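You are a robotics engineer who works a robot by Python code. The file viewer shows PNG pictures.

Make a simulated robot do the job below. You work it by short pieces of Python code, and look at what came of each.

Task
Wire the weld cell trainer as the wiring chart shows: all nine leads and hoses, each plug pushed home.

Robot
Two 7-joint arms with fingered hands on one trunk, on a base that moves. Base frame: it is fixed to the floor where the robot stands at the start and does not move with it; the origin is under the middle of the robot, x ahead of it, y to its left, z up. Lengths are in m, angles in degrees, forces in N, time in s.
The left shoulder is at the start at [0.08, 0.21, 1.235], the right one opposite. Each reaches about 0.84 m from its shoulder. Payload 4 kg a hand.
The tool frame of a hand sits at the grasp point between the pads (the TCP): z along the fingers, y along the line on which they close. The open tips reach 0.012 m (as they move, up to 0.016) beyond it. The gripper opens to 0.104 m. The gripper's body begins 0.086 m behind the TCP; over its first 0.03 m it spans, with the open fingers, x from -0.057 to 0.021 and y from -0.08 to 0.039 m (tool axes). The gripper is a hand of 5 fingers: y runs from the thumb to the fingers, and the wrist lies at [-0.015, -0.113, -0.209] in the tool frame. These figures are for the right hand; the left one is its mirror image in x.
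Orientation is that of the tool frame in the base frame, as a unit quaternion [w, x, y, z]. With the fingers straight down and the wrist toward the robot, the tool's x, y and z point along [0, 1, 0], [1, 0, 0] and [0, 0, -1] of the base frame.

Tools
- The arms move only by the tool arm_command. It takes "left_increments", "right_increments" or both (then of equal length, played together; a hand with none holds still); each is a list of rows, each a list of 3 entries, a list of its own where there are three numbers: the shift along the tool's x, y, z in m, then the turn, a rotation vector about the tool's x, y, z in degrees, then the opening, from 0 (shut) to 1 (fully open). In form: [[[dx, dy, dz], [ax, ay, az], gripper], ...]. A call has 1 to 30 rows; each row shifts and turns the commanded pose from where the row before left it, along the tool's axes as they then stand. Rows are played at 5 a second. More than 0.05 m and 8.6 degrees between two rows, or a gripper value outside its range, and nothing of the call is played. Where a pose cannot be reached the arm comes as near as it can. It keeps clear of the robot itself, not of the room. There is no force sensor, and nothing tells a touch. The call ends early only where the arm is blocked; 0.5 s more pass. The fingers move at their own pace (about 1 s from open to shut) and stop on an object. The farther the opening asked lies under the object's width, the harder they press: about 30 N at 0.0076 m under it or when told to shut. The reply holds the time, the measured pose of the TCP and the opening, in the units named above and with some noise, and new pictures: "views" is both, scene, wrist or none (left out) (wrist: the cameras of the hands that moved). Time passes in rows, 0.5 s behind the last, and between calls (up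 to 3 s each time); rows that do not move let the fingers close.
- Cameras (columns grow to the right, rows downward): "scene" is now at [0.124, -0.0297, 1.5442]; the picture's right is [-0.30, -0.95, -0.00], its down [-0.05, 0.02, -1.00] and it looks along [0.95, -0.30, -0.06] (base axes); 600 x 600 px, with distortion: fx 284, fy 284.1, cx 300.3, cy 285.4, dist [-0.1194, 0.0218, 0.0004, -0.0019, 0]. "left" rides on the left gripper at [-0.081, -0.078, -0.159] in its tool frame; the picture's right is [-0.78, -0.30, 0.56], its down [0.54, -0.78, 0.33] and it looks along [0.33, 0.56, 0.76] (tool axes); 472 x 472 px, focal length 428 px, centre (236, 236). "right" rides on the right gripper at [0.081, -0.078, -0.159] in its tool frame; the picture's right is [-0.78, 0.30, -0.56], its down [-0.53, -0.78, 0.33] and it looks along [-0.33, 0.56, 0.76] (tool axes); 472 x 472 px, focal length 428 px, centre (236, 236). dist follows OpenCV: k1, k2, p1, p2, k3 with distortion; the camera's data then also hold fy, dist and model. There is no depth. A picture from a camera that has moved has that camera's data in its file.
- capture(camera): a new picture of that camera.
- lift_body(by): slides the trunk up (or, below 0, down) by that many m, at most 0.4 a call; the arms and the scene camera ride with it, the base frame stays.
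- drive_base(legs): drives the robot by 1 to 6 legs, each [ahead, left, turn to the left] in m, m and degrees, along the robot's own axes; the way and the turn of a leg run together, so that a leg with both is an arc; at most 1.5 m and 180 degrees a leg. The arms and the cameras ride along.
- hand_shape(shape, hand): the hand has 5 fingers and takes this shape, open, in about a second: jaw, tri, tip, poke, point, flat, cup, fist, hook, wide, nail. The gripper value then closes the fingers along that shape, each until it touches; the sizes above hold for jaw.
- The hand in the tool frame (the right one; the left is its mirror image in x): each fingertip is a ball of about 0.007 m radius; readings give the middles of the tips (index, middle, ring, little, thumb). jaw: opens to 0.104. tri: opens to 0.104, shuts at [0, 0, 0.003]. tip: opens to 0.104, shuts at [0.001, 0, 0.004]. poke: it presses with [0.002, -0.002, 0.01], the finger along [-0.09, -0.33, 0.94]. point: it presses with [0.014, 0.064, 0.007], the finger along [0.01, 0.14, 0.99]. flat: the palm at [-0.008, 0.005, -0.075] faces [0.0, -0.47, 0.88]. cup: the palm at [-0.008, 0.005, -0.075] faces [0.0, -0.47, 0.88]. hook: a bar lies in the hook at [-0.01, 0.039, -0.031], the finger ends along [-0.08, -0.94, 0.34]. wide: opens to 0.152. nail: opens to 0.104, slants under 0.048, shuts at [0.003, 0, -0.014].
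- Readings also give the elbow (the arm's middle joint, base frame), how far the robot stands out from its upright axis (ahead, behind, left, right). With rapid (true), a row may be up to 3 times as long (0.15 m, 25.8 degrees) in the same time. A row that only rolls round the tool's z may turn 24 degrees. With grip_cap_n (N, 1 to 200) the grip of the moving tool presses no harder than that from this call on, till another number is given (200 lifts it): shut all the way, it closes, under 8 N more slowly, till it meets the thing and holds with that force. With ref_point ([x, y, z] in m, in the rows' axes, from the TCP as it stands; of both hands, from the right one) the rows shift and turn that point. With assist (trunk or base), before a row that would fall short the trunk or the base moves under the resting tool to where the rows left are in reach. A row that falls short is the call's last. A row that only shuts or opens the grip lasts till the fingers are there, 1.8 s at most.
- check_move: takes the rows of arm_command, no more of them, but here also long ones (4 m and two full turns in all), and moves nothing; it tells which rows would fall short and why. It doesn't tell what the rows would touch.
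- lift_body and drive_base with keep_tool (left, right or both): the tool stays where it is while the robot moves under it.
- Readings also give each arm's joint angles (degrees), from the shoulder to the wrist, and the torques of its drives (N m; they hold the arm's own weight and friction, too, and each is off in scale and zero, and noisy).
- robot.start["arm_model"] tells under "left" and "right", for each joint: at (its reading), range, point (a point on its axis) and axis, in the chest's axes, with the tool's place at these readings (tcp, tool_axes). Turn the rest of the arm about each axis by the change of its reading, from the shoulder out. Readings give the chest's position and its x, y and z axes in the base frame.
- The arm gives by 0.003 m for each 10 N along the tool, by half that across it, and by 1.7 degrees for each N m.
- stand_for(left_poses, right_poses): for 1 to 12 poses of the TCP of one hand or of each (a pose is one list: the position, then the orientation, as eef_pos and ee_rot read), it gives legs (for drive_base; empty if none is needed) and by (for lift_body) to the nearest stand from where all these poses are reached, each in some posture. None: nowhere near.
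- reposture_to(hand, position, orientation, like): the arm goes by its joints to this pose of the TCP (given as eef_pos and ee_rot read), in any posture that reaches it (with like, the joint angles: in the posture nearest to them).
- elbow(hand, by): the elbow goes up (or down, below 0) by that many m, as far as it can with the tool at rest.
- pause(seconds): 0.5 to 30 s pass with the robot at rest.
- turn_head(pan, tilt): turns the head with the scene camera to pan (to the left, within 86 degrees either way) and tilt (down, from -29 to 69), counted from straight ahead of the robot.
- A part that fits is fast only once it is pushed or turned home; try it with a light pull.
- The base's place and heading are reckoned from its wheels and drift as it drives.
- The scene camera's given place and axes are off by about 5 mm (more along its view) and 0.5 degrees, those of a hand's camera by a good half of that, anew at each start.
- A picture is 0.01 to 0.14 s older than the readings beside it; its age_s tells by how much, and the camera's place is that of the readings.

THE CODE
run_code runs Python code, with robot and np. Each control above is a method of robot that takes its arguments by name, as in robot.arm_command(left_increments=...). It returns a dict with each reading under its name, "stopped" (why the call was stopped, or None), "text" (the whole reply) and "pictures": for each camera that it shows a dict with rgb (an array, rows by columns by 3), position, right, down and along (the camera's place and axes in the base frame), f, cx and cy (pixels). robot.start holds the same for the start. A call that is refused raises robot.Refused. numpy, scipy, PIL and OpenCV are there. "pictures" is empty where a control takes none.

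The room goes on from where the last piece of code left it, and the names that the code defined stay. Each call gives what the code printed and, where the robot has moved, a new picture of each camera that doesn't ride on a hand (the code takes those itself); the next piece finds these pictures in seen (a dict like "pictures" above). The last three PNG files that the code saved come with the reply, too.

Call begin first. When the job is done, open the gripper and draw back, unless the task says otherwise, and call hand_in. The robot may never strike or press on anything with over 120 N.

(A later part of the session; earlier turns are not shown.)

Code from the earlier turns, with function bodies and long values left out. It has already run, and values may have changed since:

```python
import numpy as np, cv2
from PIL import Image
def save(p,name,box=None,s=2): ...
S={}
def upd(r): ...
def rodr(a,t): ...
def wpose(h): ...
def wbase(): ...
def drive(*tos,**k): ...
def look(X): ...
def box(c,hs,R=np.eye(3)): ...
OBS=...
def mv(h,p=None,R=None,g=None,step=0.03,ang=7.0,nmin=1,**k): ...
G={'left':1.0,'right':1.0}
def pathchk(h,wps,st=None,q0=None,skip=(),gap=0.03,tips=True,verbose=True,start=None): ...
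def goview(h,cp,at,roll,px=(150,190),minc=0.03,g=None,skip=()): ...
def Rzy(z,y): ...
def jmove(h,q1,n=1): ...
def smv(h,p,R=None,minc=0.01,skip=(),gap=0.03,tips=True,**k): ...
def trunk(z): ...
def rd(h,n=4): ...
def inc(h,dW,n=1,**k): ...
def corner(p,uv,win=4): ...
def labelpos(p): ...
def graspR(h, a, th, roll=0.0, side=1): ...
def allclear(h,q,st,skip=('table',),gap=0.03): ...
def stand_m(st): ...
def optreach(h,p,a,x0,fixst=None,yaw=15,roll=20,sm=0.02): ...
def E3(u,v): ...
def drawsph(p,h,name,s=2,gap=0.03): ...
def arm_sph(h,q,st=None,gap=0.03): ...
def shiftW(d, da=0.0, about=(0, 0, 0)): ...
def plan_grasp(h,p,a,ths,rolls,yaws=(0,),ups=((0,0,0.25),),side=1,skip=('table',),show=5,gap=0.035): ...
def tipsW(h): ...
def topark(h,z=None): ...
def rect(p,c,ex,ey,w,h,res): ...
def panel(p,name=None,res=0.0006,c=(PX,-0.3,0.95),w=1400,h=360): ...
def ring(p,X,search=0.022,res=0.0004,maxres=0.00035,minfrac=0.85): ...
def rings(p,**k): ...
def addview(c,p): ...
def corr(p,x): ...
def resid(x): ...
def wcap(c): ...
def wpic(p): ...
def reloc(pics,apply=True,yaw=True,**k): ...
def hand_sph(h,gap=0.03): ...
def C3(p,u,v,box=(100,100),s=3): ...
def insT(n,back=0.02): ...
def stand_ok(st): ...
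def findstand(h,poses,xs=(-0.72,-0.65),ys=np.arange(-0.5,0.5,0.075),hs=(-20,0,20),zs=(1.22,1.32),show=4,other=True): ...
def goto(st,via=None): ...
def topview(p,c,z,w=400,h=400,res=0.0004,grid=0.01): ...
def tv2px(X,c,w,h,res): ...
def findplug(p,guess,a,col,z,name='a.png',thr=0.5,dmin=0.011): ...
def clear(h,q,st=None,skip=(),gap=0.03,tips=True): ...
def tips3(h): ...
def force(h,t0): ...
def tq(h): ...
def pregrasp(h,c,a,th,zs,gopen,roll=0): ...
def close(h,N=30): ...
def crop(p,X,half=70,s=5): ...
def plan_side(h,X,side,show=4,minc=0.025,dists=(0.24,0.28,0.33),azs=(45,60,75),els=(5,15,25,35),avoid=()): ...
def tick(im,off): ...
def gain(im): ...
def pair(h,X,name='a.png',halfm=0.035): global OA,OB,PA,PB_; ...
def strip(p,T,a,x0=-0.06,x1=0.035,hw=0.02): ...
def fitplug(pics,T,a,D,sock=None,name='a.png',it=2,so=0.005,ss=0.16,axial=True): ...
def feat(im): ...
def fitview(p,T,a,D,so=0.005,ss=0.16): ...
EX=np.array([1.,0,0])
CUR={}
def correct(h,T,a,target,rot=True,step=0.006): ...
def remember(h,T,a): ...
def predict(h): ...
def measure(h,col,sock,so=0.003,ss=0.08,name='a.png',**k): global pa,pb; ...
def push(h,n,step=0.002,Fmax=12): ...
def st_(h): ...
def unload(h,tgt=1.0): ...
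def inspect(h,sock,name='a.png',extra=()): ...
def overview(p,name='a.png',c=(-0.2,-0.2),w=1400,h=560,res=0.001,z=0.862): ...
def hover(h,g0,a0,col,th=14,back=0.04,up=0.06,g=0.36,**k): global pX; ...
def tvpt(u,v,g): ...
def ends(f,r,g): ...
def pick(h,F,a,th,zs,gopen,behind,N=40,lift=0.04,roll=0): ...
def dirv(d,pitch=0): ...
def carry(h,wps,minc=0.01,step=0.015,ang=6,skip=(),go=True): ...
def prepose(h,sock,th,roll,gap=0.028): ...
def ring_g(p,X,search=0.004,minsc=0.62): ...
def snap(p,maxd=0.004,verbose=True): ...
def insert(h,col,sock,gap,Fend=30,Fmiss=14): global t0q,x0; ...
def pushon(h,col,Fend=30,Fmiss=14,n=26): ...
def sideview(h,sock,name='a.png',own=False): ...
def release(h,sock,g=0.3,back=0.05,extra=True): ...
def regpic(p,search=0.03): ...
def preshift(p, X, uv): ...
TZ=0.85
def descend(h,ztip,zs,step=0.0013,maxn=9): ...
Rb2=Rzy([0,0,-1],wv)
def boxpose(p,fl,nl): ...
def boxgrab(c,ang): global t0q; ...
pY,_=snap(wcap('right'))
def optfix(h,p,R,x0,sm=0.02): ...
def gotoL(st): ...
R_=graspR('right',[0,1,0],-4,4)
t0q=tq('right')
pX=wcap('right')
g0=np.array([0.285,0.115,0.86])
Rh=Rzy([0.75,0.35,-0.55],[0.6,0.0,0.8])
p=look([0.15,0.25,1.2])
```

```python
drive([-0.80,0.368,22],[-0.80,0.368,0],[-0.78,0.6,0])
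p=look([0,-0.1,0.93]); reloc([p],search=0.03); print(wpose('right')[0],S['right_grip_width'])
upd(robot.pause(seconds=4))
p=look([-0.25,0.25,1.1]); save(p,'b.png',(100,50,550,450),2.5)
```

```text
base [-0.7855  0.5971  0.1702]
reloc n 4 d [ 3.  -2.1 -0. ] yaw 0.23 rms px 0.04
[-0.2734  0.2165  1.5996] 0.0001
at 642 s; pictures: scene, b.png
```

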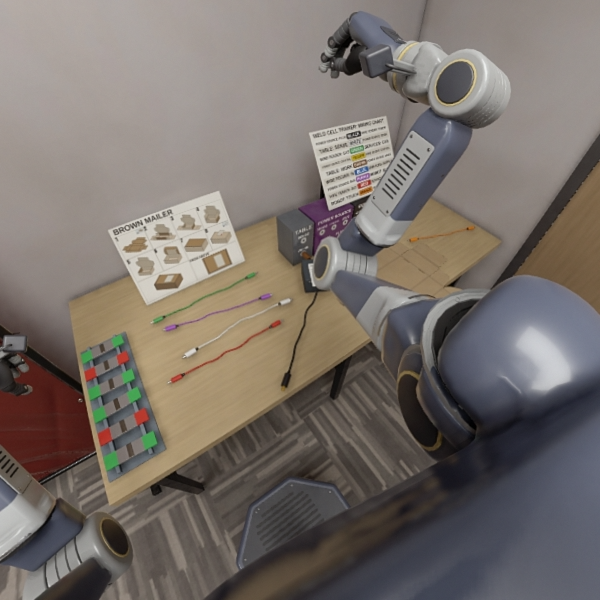

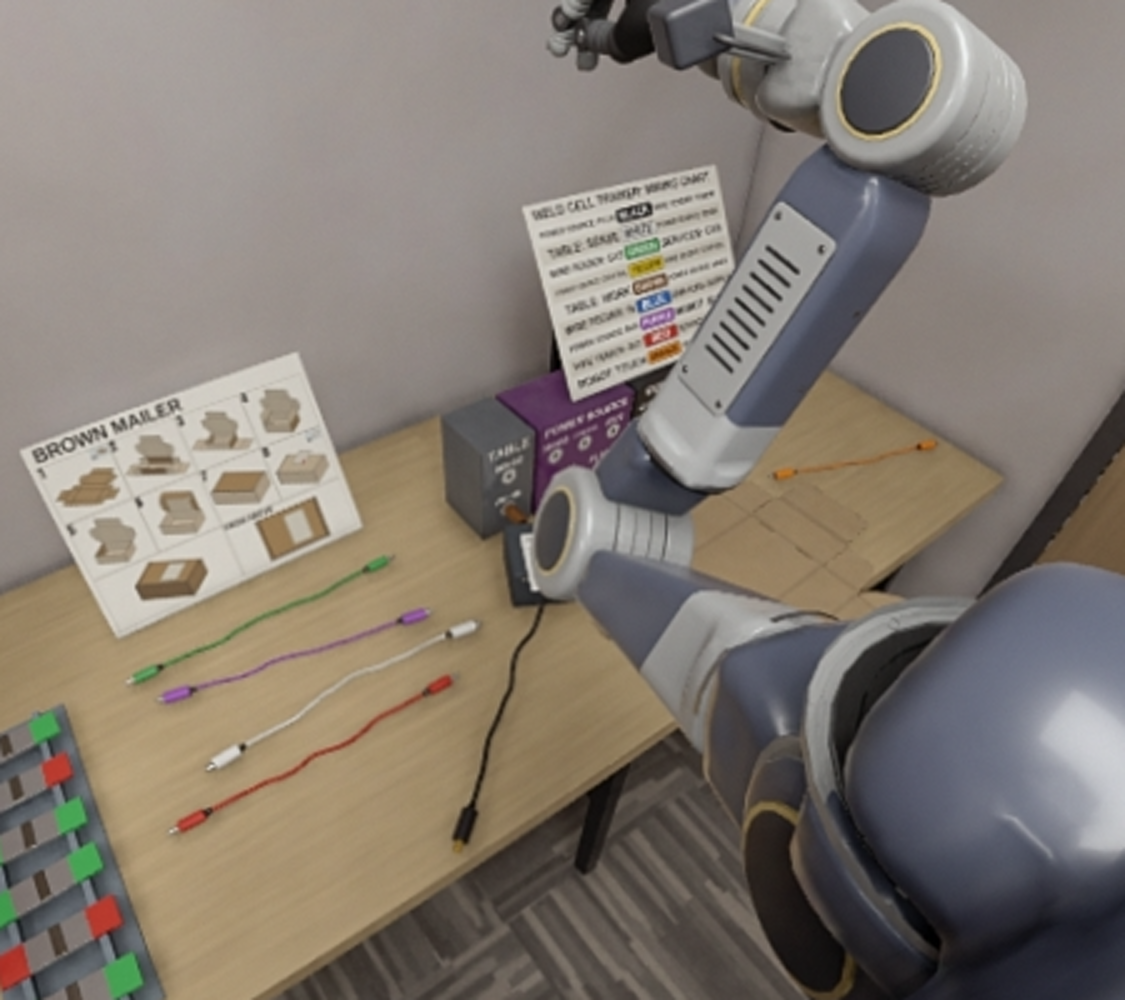

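```python
G['right']=0.36; trunk(1.42); topark('right')
smv('right',[-0.2,0.0,1.15],Rb2)
pY,_=snap(wcap('right')); save(pY,'b.png')
p=goto([-0.8,0.2,0,1.42]); topark('right'); p=look([-0.2,0.1,0.86]); _=overview(p,c=(-0.2,0.0))
```

```text
path right err 0.0 clear (0.279, 'table', 46) margin 15 q [  7.  30.   4. 105.  -1. -92.  -2.]
path right err 0.0716 clear (0.218, 'label', 0) margin 1 q [  47.   84.    4.    3.   31.  -92. -111.]
Traceback (most recent call last):
  File "code111", line 2, in <module>
    smv('right',[-0.2,0.0,1.15],Rb2)
    ~~~^^^^^^^^^^^^^^^^^^^^^^^^^^^^^
  File "code29", line 4, in smv
    if e>0.002 or w[0]<minc: raise RuntimeError('path not ok')
                             ^^^^^^^^^^^^^^^^^^^^^^^^^^^^^^^^^
RuntimeError: path not ok
at 647 s; pictures: scene
```

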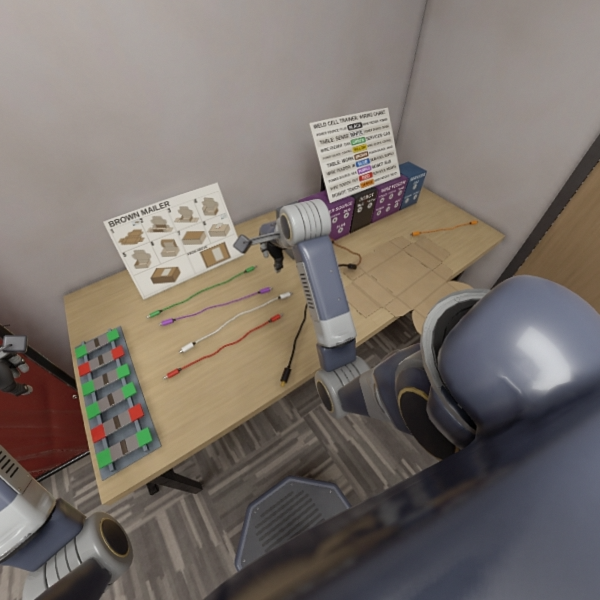

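```python
p=goto([-0.78,0.25,0,1.42])
p=look([-0.2,0.1,0.86]); _=overview(p,c=(-0.2,0.05))
pY=goview('right',[-0.33,0.05,1.25],[-0.18,0.05,0.86],-45,(150,200)); save(pY,'b.png')
```

```text
base [-0.7711  0.2478  0.1361]
reloc n 9 d [ 3.7  3.4 -0.4] yaw -0.01 rms px 0.1
base [-0.7749  0.2439  0.1491] 0.176
path right err 0.0 clear (0.153, 'label', 0) margin 18 q [ 11.  27.   3.  91.  12. -97. -22.]
at 654 s; pictures: scene, a.png, b.png
```

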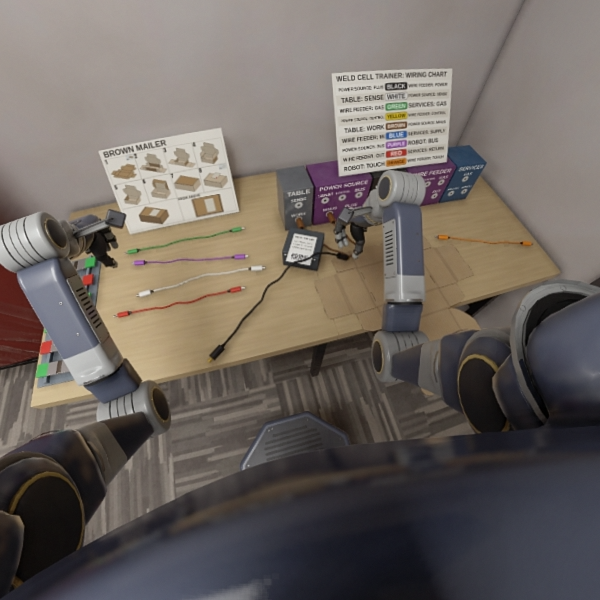

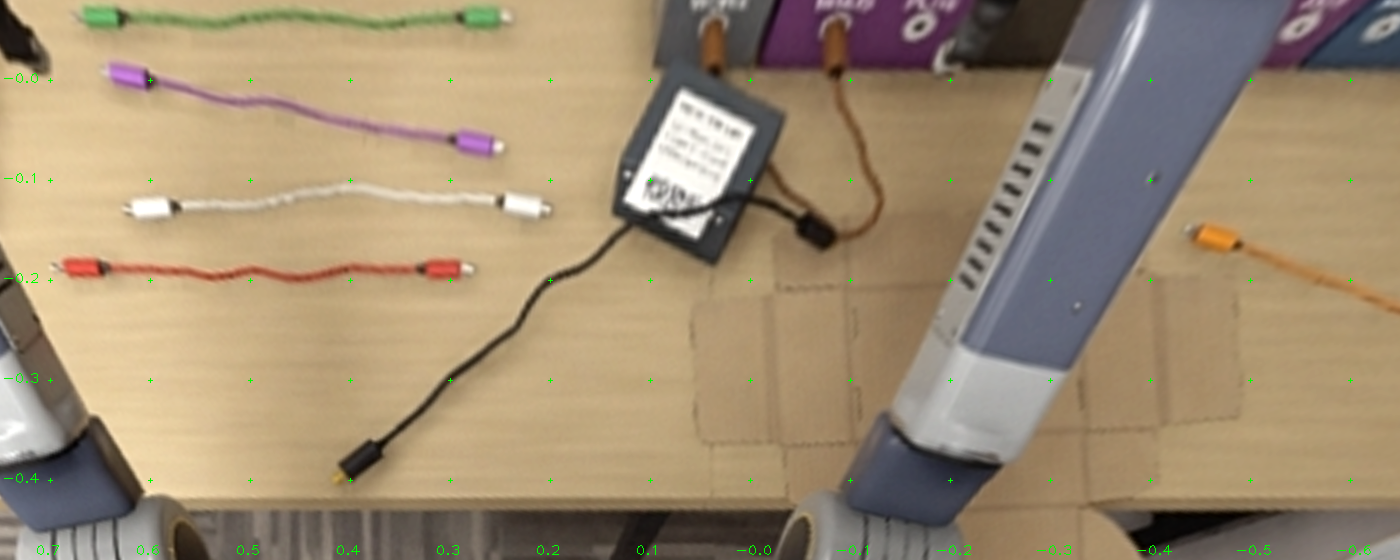

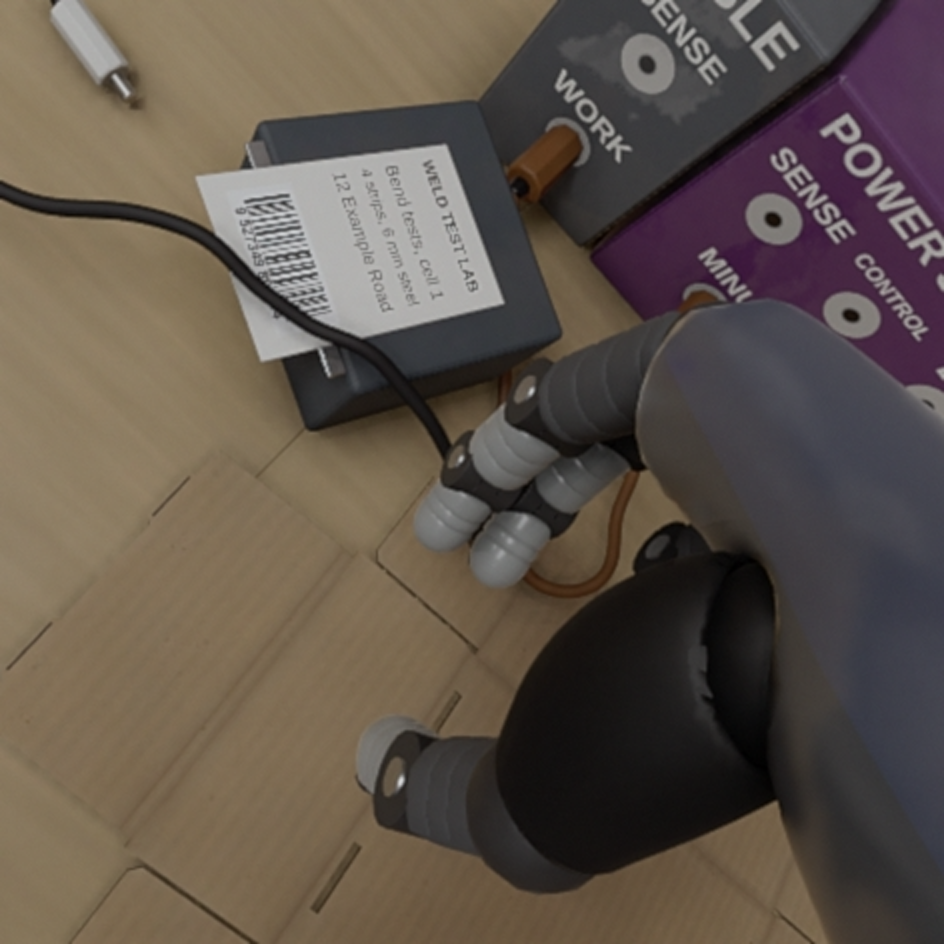

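```python
def upR(th,yaw=90.,pitch=90.):
    # plug tip pitched up by 'pitch' while it points toward 'yaw'
    a=dirv(yaw); R=graspR('right',a,th); return rodr(np.cross(a,[0,0,1.]),np.radians(pitch))@R
print(upR(17))
g0=np.array([-0.378,0.39,0.86]); a0=dirv(130)
seq=[(g0+[0,0,0.008],graspR('right',a0,17)),(np.array([-0.33,0.3,1.1]),upR(17,110,45)),(np.array([-0.25,0.1,1.3]),upR(17,90,70)),(np.array([-0.2,-0.05,1.45]),upR(17,70,85))]
res=findstand('right',seq,xs=(-0.8,-0.72,-0.65),ys=np.arange(0,0.7,0.075),hs=(0,),zs=(1.34,1.42),show=3)
seq=[(np.array([-0.3,-0.07,1.43]),upR(17,70,85)),(np.array([-0.27,-0.2,1.25]),upR(17,30,60)),(np.array([-0.18,-0.33,1.05]),upR(17,0,25)),(insT('F_POWER'),graspR('right',EX,17,25))]
res=findstand('right',seq,xs=(-0.72,-0.65),hs=(0,),zs=(1.28,1.34,1.42),show=3)
```

```text
[[-0.      1.      0.    ]
 [-0.2924 -0.      0.9563]
 [ 0.9563  0.      0.2924]]
1.39 [-0.8, 0.225, 0.0, 1.34] [-27.  22. -18.  67.  21. -50.   4.] [-10.  20.  -2.  92.  56. -72.  17.] [  8.  37.  15.  95.  71. -84.  39.] [ 18.  56.  21.  87.  64. -78.  55.]
1.43 [-0.8, 0.3, 0.0, 1.42] [-18.  14. -16.  61.  32. -41. -17.] [  2.  14.  -1.  84.  65. -75.  -3.] [ 19.  32.  15.  83.  78. -89.  22.] [ 27.  50.  22.  76.  76. -80.  39.]
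1.5 [-0.8, 0.3, 0.0, 1.34] [-18.  13. -15.  77.  26. -56.  -9.] [ -1.  19.   3.  94.  61. -83.  10.] [ 16.  42.  19.  87.  74. -94.  34.] [ 25.  62.  24.  75.  68. -84.  48.]
6.54 [-0.65, -0.2, 0.0, 1.28] [-55.  50. -10. 127. -30. -82. 106.] [ -56.   27.  -19.  130.  -74. -103.  108.] [ -41.   20.    2.  108.  -59. -110.  112.] [-14.  46.  19.  54. -26. -85.  97.]
6.82 [-0.65, -0.2, 0.0, 1.34] [-60.  33.  -5. 131. -34. -68. 109.] [-67.  11.  -6. 129. -76. -93. 123.] [ -51.   13.   13.  104.  -58. -102.  122.] [-17.  45.  29.  46. -33. -74.  98.]
6.82 [-0.65, -0.125, 0.0, 1.42] [-44.   1.  -7. 142. -27. -46. 113.] [-42. -22. -18. 133. -76. -71. 143.] [-24.  -1.  -3. 102. -51. -85. 129.] [  0.  45.  12.  28. -22. -58.  98.]
at 654 s; pictures: none, as the robot has not moved
```

```python
topark('right')
p=goto([-0.8,0.3,0,1.36])
def hover(h,g0,a0,col=None,th=14,back=0.04,up=0.07,g=0.36,name='a.png'):
    global pX
    g0=np.array(g0,float); a0=np.array(a0,float)/np.linalg.norm(a0); R=graspR(h,a0,th)
    smv(h,g0-a0*back+[0,0,up],R,g=g); pX=wcap(h); tview(pX,g0,name)
def tview(p,g0,name='a.png'):
    im=gain(cv2.resize(topview(p,g0,g0[2],400,400,0.0004),None,fx=2,fy=2,interpolation=cv2.INTER_CUBIC))
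    Image.fromarray(np.hstack([im,gain(cv2.resize(p['rgb'],(800,800),interpolation=cv2.INTER_CUBIC))])).save(name)
hover('right',g0,a0,th=17)
```

```text
path right err 0.0 clear (0.166, 'blk', 0) margin 19 q [  8.  30.   3. 105.  -1. -92.  -1.]
base [-0.7994  0.3001  0.0491]
reloc n 9 d [-0.3 -0.1 -0.5] yaw 0.05 rms px 0.11
base [-0.7984  0.3007 -0.0971] 0.222
path right err 0.0 clear (0.066, 'table', 1) margin 23 q [-14.  16. -11.  82.  28. -66. -13.]
at 663 s; pictures: scene, a.png
```

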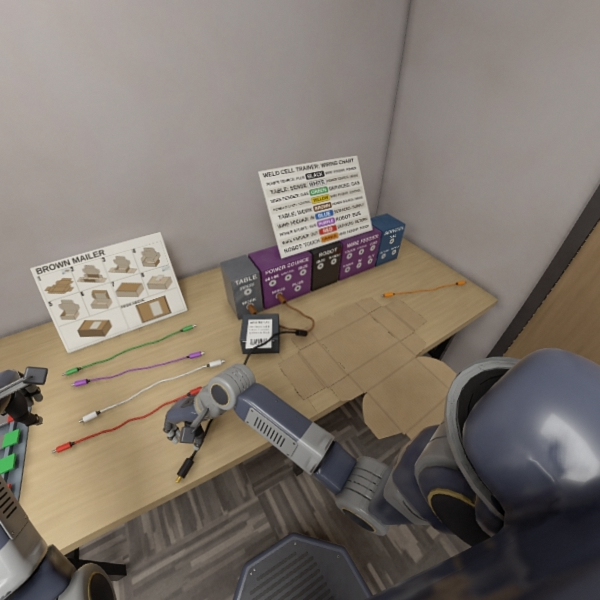

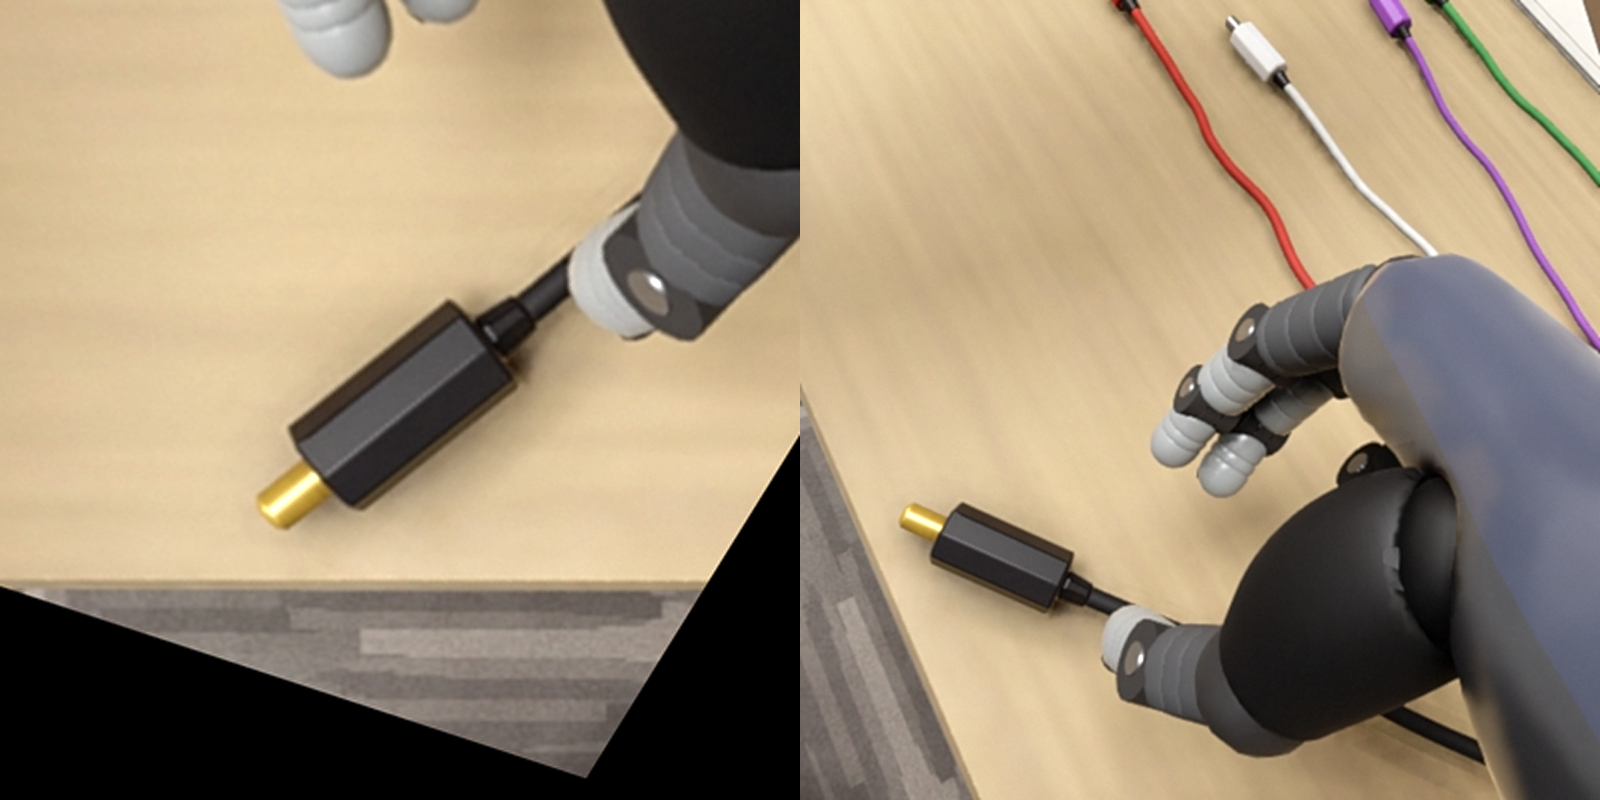

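```python
def pick(h,F,a,th,zs,gopen,behind,N=40,lift=0.04,roll=-3,lp=0.014):
    roll=roll*(1 if h=='right' else -1)
    pregrasp(h,F-a*behind,a,th,zs,gopen,roll); descend(h,0.004,zs); close(h,N); A=wcap(h); print('tips z',tips3(h)[:,2])
    inc(h,[0,0,lift],5); print('width',S[h+'_grip_width'],np.array(S[h+'_fingertips'])[[0,1,4]].tolist()); B=wcap(h)
    Image.fromarray(np.hstack([handcrop(A),handcrop(B)])).save('a.png')
    R=graspR(h,a,th,roll); CUR['at']=R.T@a; CUR['Tt']=np.array([0,0,0.0035])+CUR['at']*(behind+lp)
def handcrop(p):
    x0=110 if p['cam']=='right' else 182
    return gain(cv2.resize(np.ascontiguousarray(p['rgb'][225:405,x0:x0+180]),None,fx=4,fy=4,interpolation=cv2.INTER_CUBIC))
F_,a_=ends((323,468),(483,339),g0)
pick('right',F_,a_,15,TZ,0.36,0.025,N=35)
```

```text
front [-0.3917  0.4053  0.86  ] len 0.0411 dir 128.9
path right err 0.0 clear (0.136, 'other', 21) margin 53 q [-18.  10. -13.  81.  24. -54. -10.]
descend 0.8627|-0.4 0.8620|-0.8 0.8610|-3.1 0.8611|-3.8 0.8607|-7.1
width 0.0112 [[0.007, 0.0121, 0.004], [-0.0042, 0.0124, 0.0028], [-0.0003, -0.0161, 0.0025]]
tips z [0.8615 0.8598 0.8596]
width 0.0116 [[0.0083, 0.0122, 0.0042], [-0.0085, 0.0118, 0.0036], [0.0005, -0.0176, 0.0027]]
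at 671 s; pictures: scene, a.png
```

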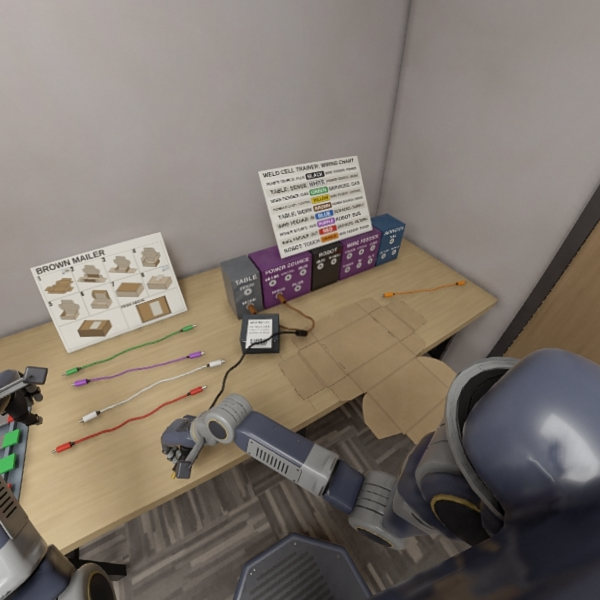

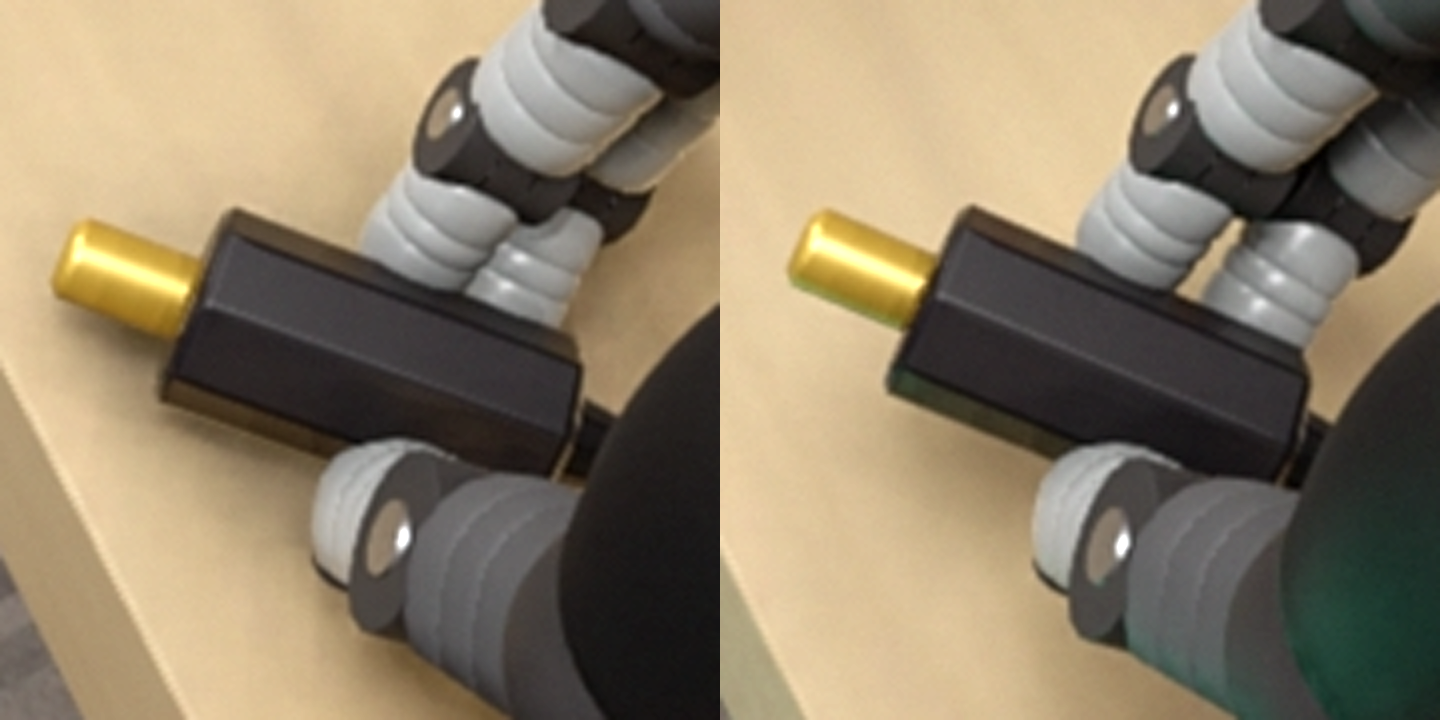

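```python
ims=[]
carry('right',[(np.array([-0.35,0.33,1.05]),upR(15,115,35)),(np.array([-0.29,0.2,1.22]),upR(15,105,55))]); ims.append(handcrop(wcap('right'))); s1=wcap('scene')
carry('right',[(np.array([-0.23,0.05,1.36]),upR(15,95,75)),(np.array([-0.19,-0.03,1.46]),upR(15,90,88))]); ims.append(handcrop(wcap('right')))
Image.fromarray(np.hstack(ims)).save('a.png'); s2=wcap('scene')
Image.fromarray(np.hstack([cv2.resize(s['rgb'][100:450,150:450],None,fx=2.5,fy=2.5,interpolation=cv2.INTER_CUBIC) for s in(s1,s2)])).save('b.png')
```

```text
path right err 0.0 clear (0.055, 'table', 1) margin 17 q [  9.  34.  12.  89.  68. -98.  19.]
end err [-2.3 -0.3  0.7] 0.4 width 0.0124 [8.8, 33.3, 12.1, 90.4, 68.4, -97.8, 19.8]
path right err 0.0 clear (0.22, 'card', 46) margin 13 q [ 28.  72.  26.  50.  77. -95.  36.]
end err [0.4 1.  0.5] 0.6 width 0.0091 [27.2, 71.5, 25.6, 50.5, 77.2, -95.4, 36.3]
at 685 s; pictures: scene, a.png, b.png
```

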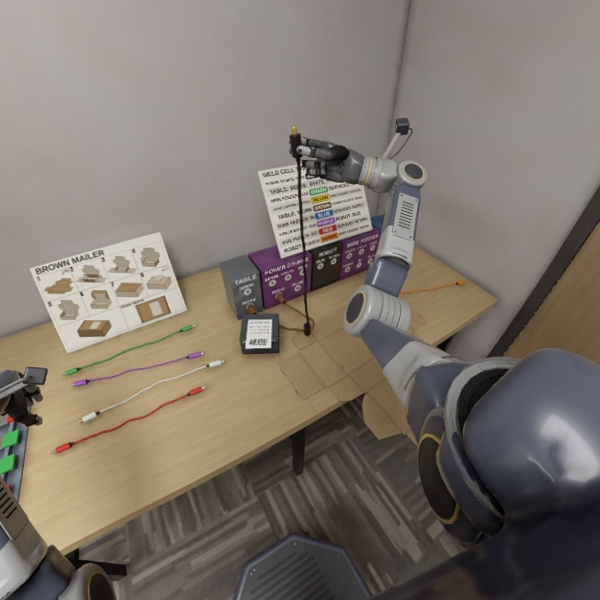

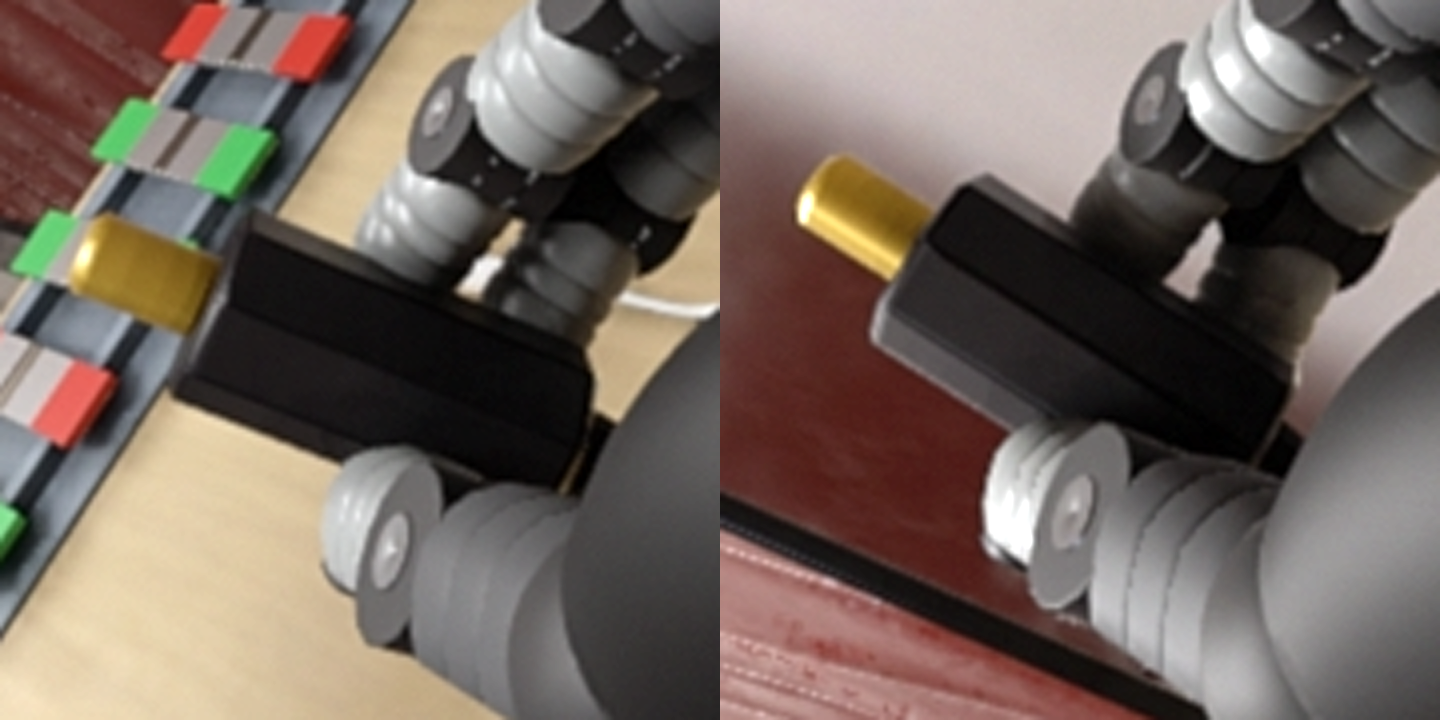

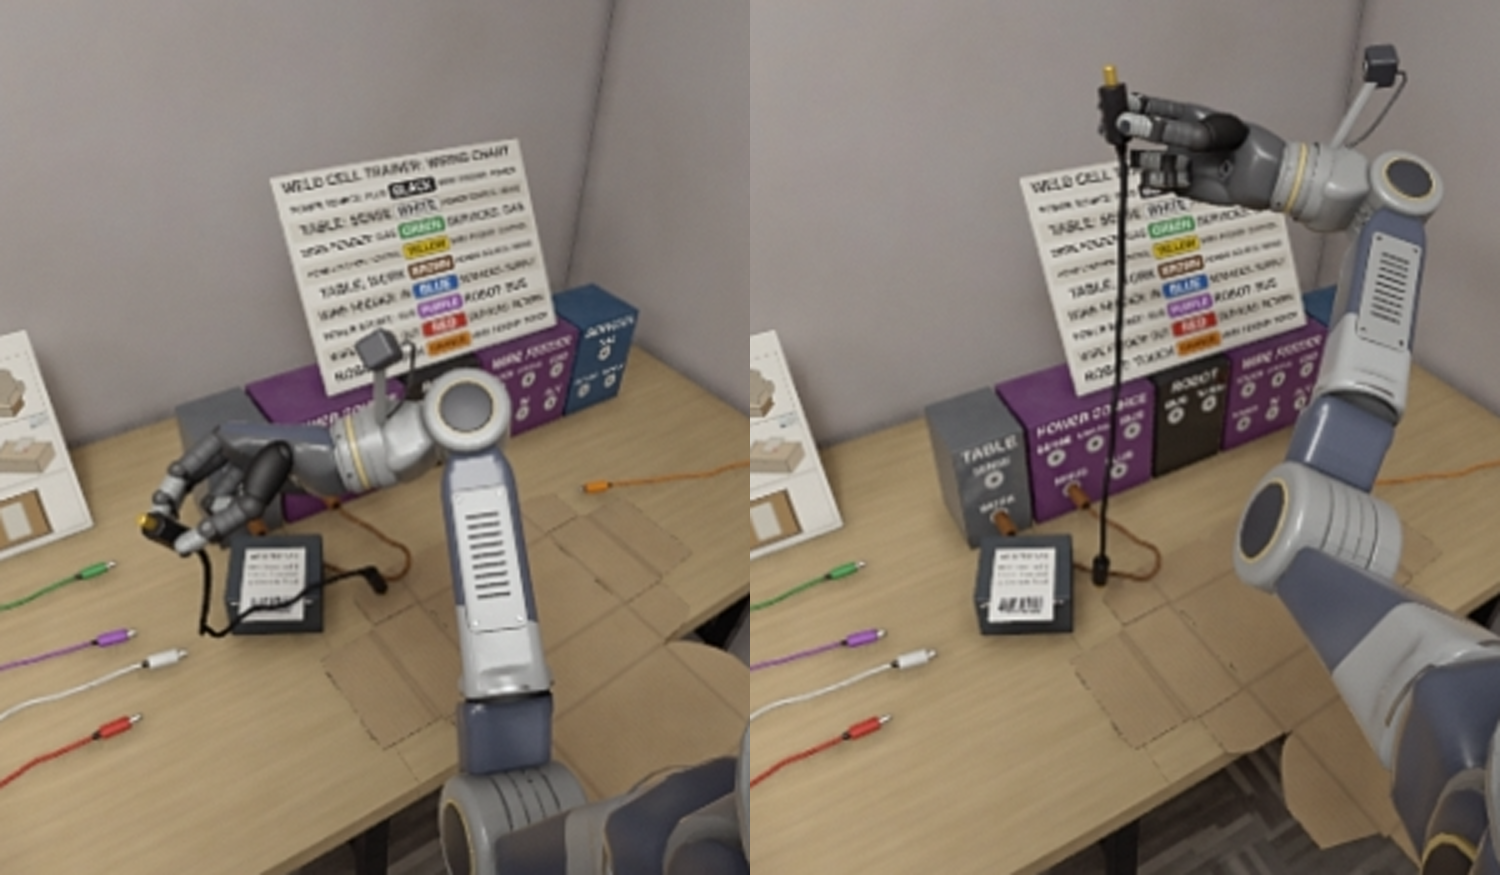

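```python
import inspect as _insp
names=['upd','wpose','wbase','drive','look','trunk','wcap','snap','reloc','overview','tview','handcrop','save','draw','hitz','H2','T2','proj','mv','smv','inc','grip','close','descend','pregrasp','force','tq','graspR','upR','dirv','Rzy','pathchk','clear','sols','findstand','stand_ok','park','topark','jmove','goview','inspect','optreach','optfix','plan_grasp','gotoL','goto','hover','ends','pick','prepose','carry','plan_side','measure','correct','insert','sideview','pushon','release','boxpose']
pS=wcap('scene'); pR=wcap('right'); save(pS,'a.png'); save(pR,'b.png'); print(wpose('right'),wbase(),S['right_grip_width'],S['right_joint angles'])
```

```text
(array([-0.1896, -0.029 ,  1.4605]), array([[-0.0045,  1.    , -0.0066],
       [-0.2188,  0.0055,  0.9758],
       [ 0.9758,  0.0058,  0.2187]])) [-0.7984  0.3007 -0.0971] 0.0091 [27.2, 71.5, 25.6, 50.5, 77.2, -95.4, 36.3]
at 689 s; pictures: a.png, b.png
```

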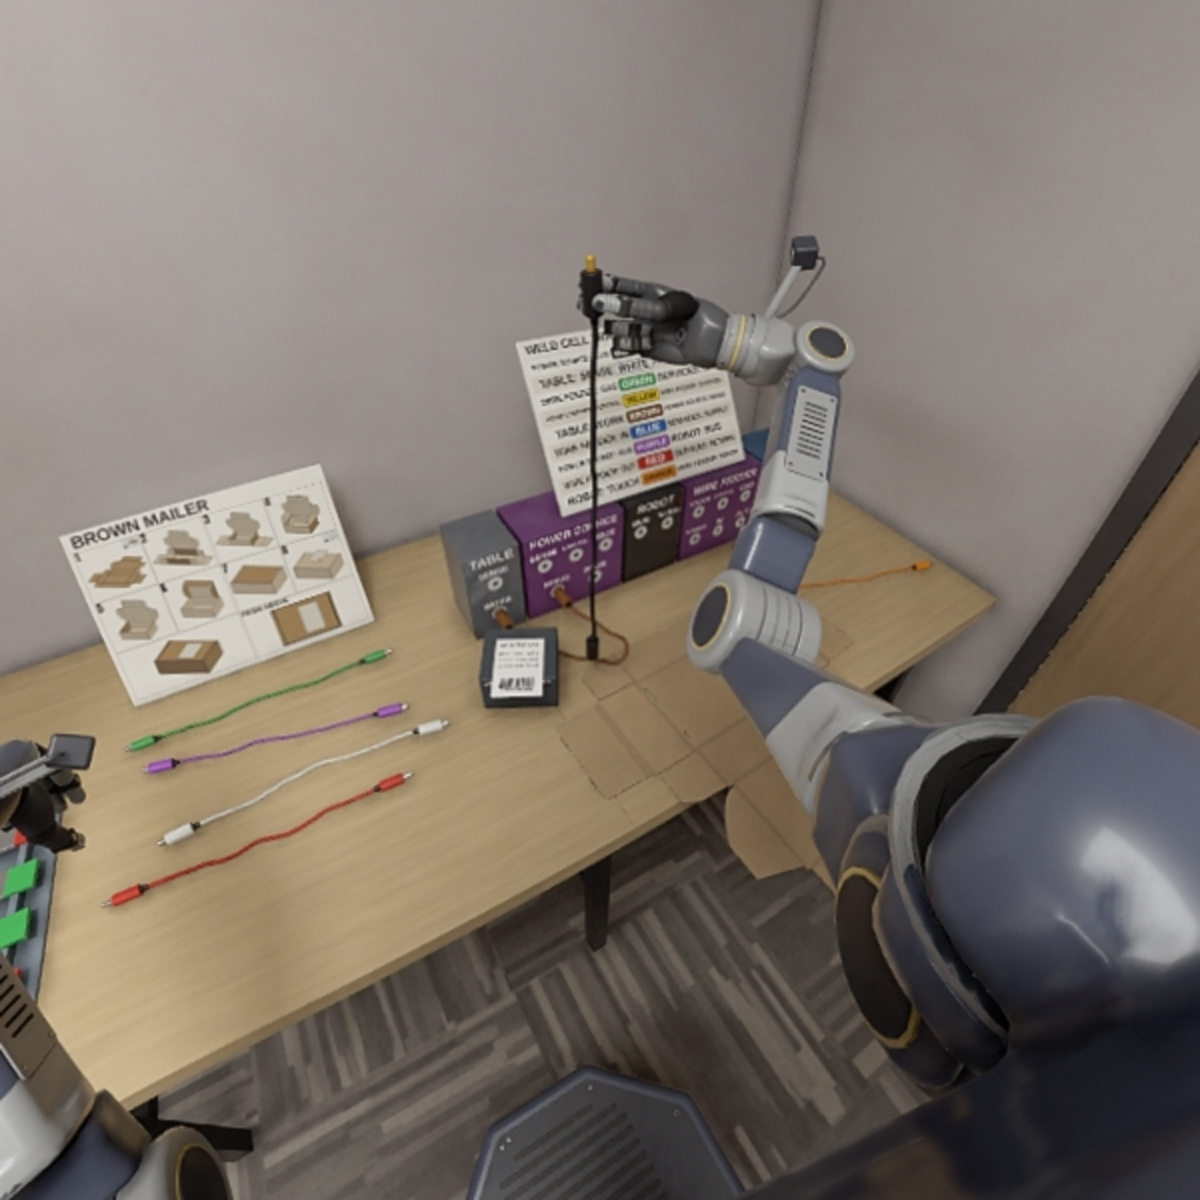

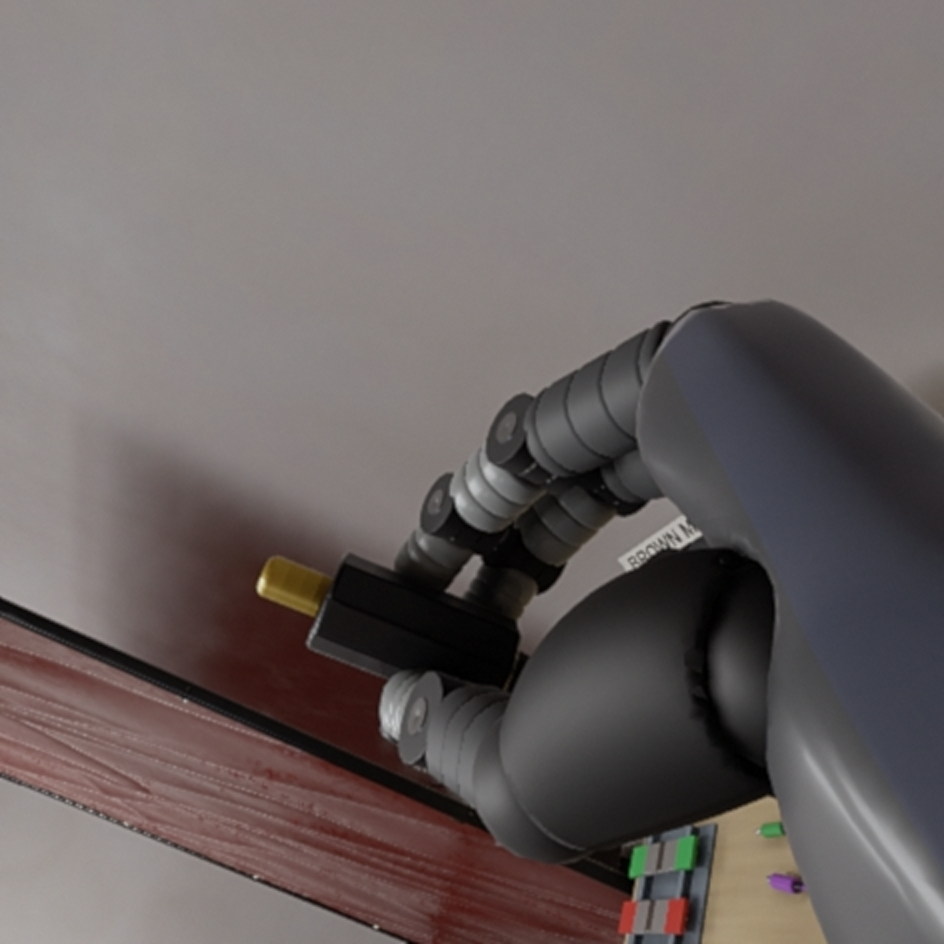

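```python
wps=[((-0.30,-0.08,1.45),upR(15,88,88)),((-0.30,-0.10,1.39),upR(15,80,85)),((-0.30,-0.18,1.27),upR(15,60,70)),((-0.28,-0.26,1.12),upR(15,35,45)),((-0.26,-0.30,1.0),upR(15,15,15))]
for n in range(1,6): pathchk('right',wps[:n],start=wpose('right'))
print(S['chest position'])
```

```text
path right err 0.0 clear (0.299, 'card', 46) margin 8 q [  34.   64.   31.   68.   83. -107.   48.]
path right err 0.0 clear (0.264, 'card', 46) margin 8 q [  36.   55.   31.   72.   80. -106.   40.]
path right err 0.0 clear (0.227, 'card', 46) margin 8 q [ 44.  46.  30.  73.  67. -99.  20.]
path right err 0.0 clear (0.196, 'card', 46) margin 8 q [ 44.  35.  25.  75.  43. -73.   9.]
path right err 0.0 clear (0.135, 'table', 1) margin 8 q [ 35.  35.  17.  66.  -2. -54.  33.]
[1.1181, -0.9565, 1.3588]
at 689 s; pictures: none, as the robot has not moved
```

```python
carry('right',wps[:3],step=0.012,ang=4)
pS=wcap('scene'); pR=wcap('right'); save(pS,'a.png'); save(pR,'b.png')
```

```text
path right err 0.0 clear (0.227, 'card', 46) margin 8 q [ 44.  46.  30.  73.  67. -99.  20.]
end err [-0.2  0.1  0.4] 0.4 width 0.0116 [48.0, 44.3, 22.6, 73.6, 71.1, -95.9, 21.5]
at 700 s; pictures: scene, a.png, b.png
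```

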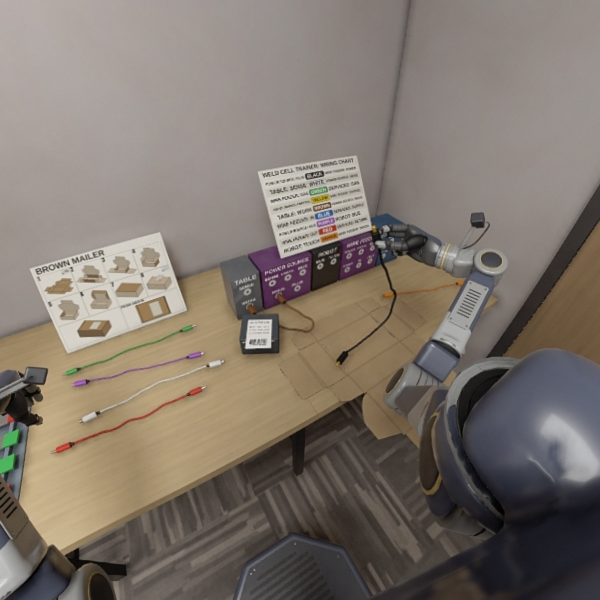

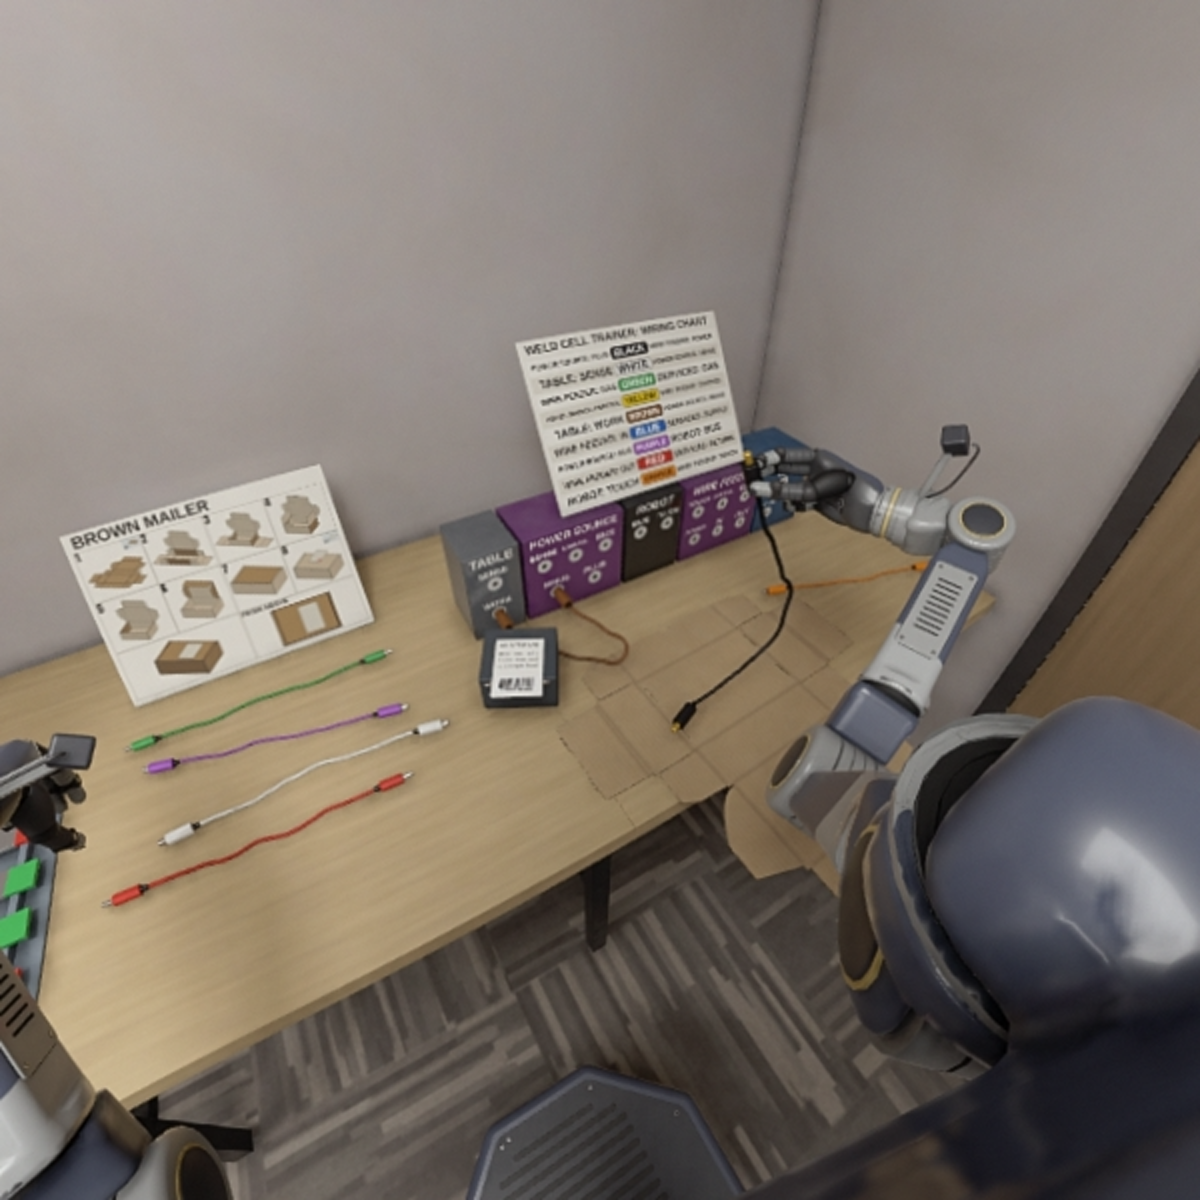

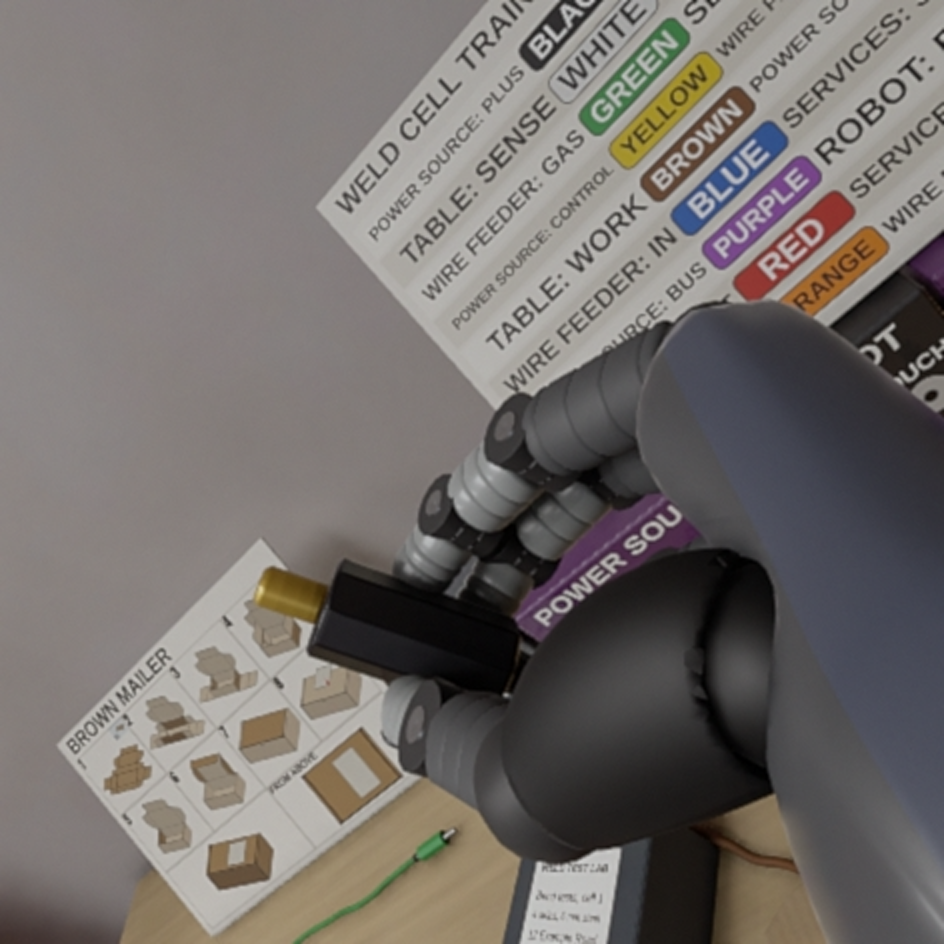

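```python
wps2=[((-0.27,-0.27,1.12),upR(15,35,45)),((-0.22,-0.31,1.02),upR(15,15,15))]
carry('right',wps2,step=0.012,ang=4)
pS=wcap('scene'); pR=wcap('right'); save(pS,'a.png',(200,150,550,450),3); save(pR,'b.png')
```

```text
path right err 0.0001 clear (0.155, 'table', 1) margin 21 q [ 38.  43.   8.  57.  -2. -53.  40.]
end err [ 1.8 -0.7 -0.4] 0.2 width 0.0115 [37.9, 42.3, 8.7, 57.6, -2.2, -53.0, 39.0]
at 705 s; pictures: scene, a.png, b.png
```

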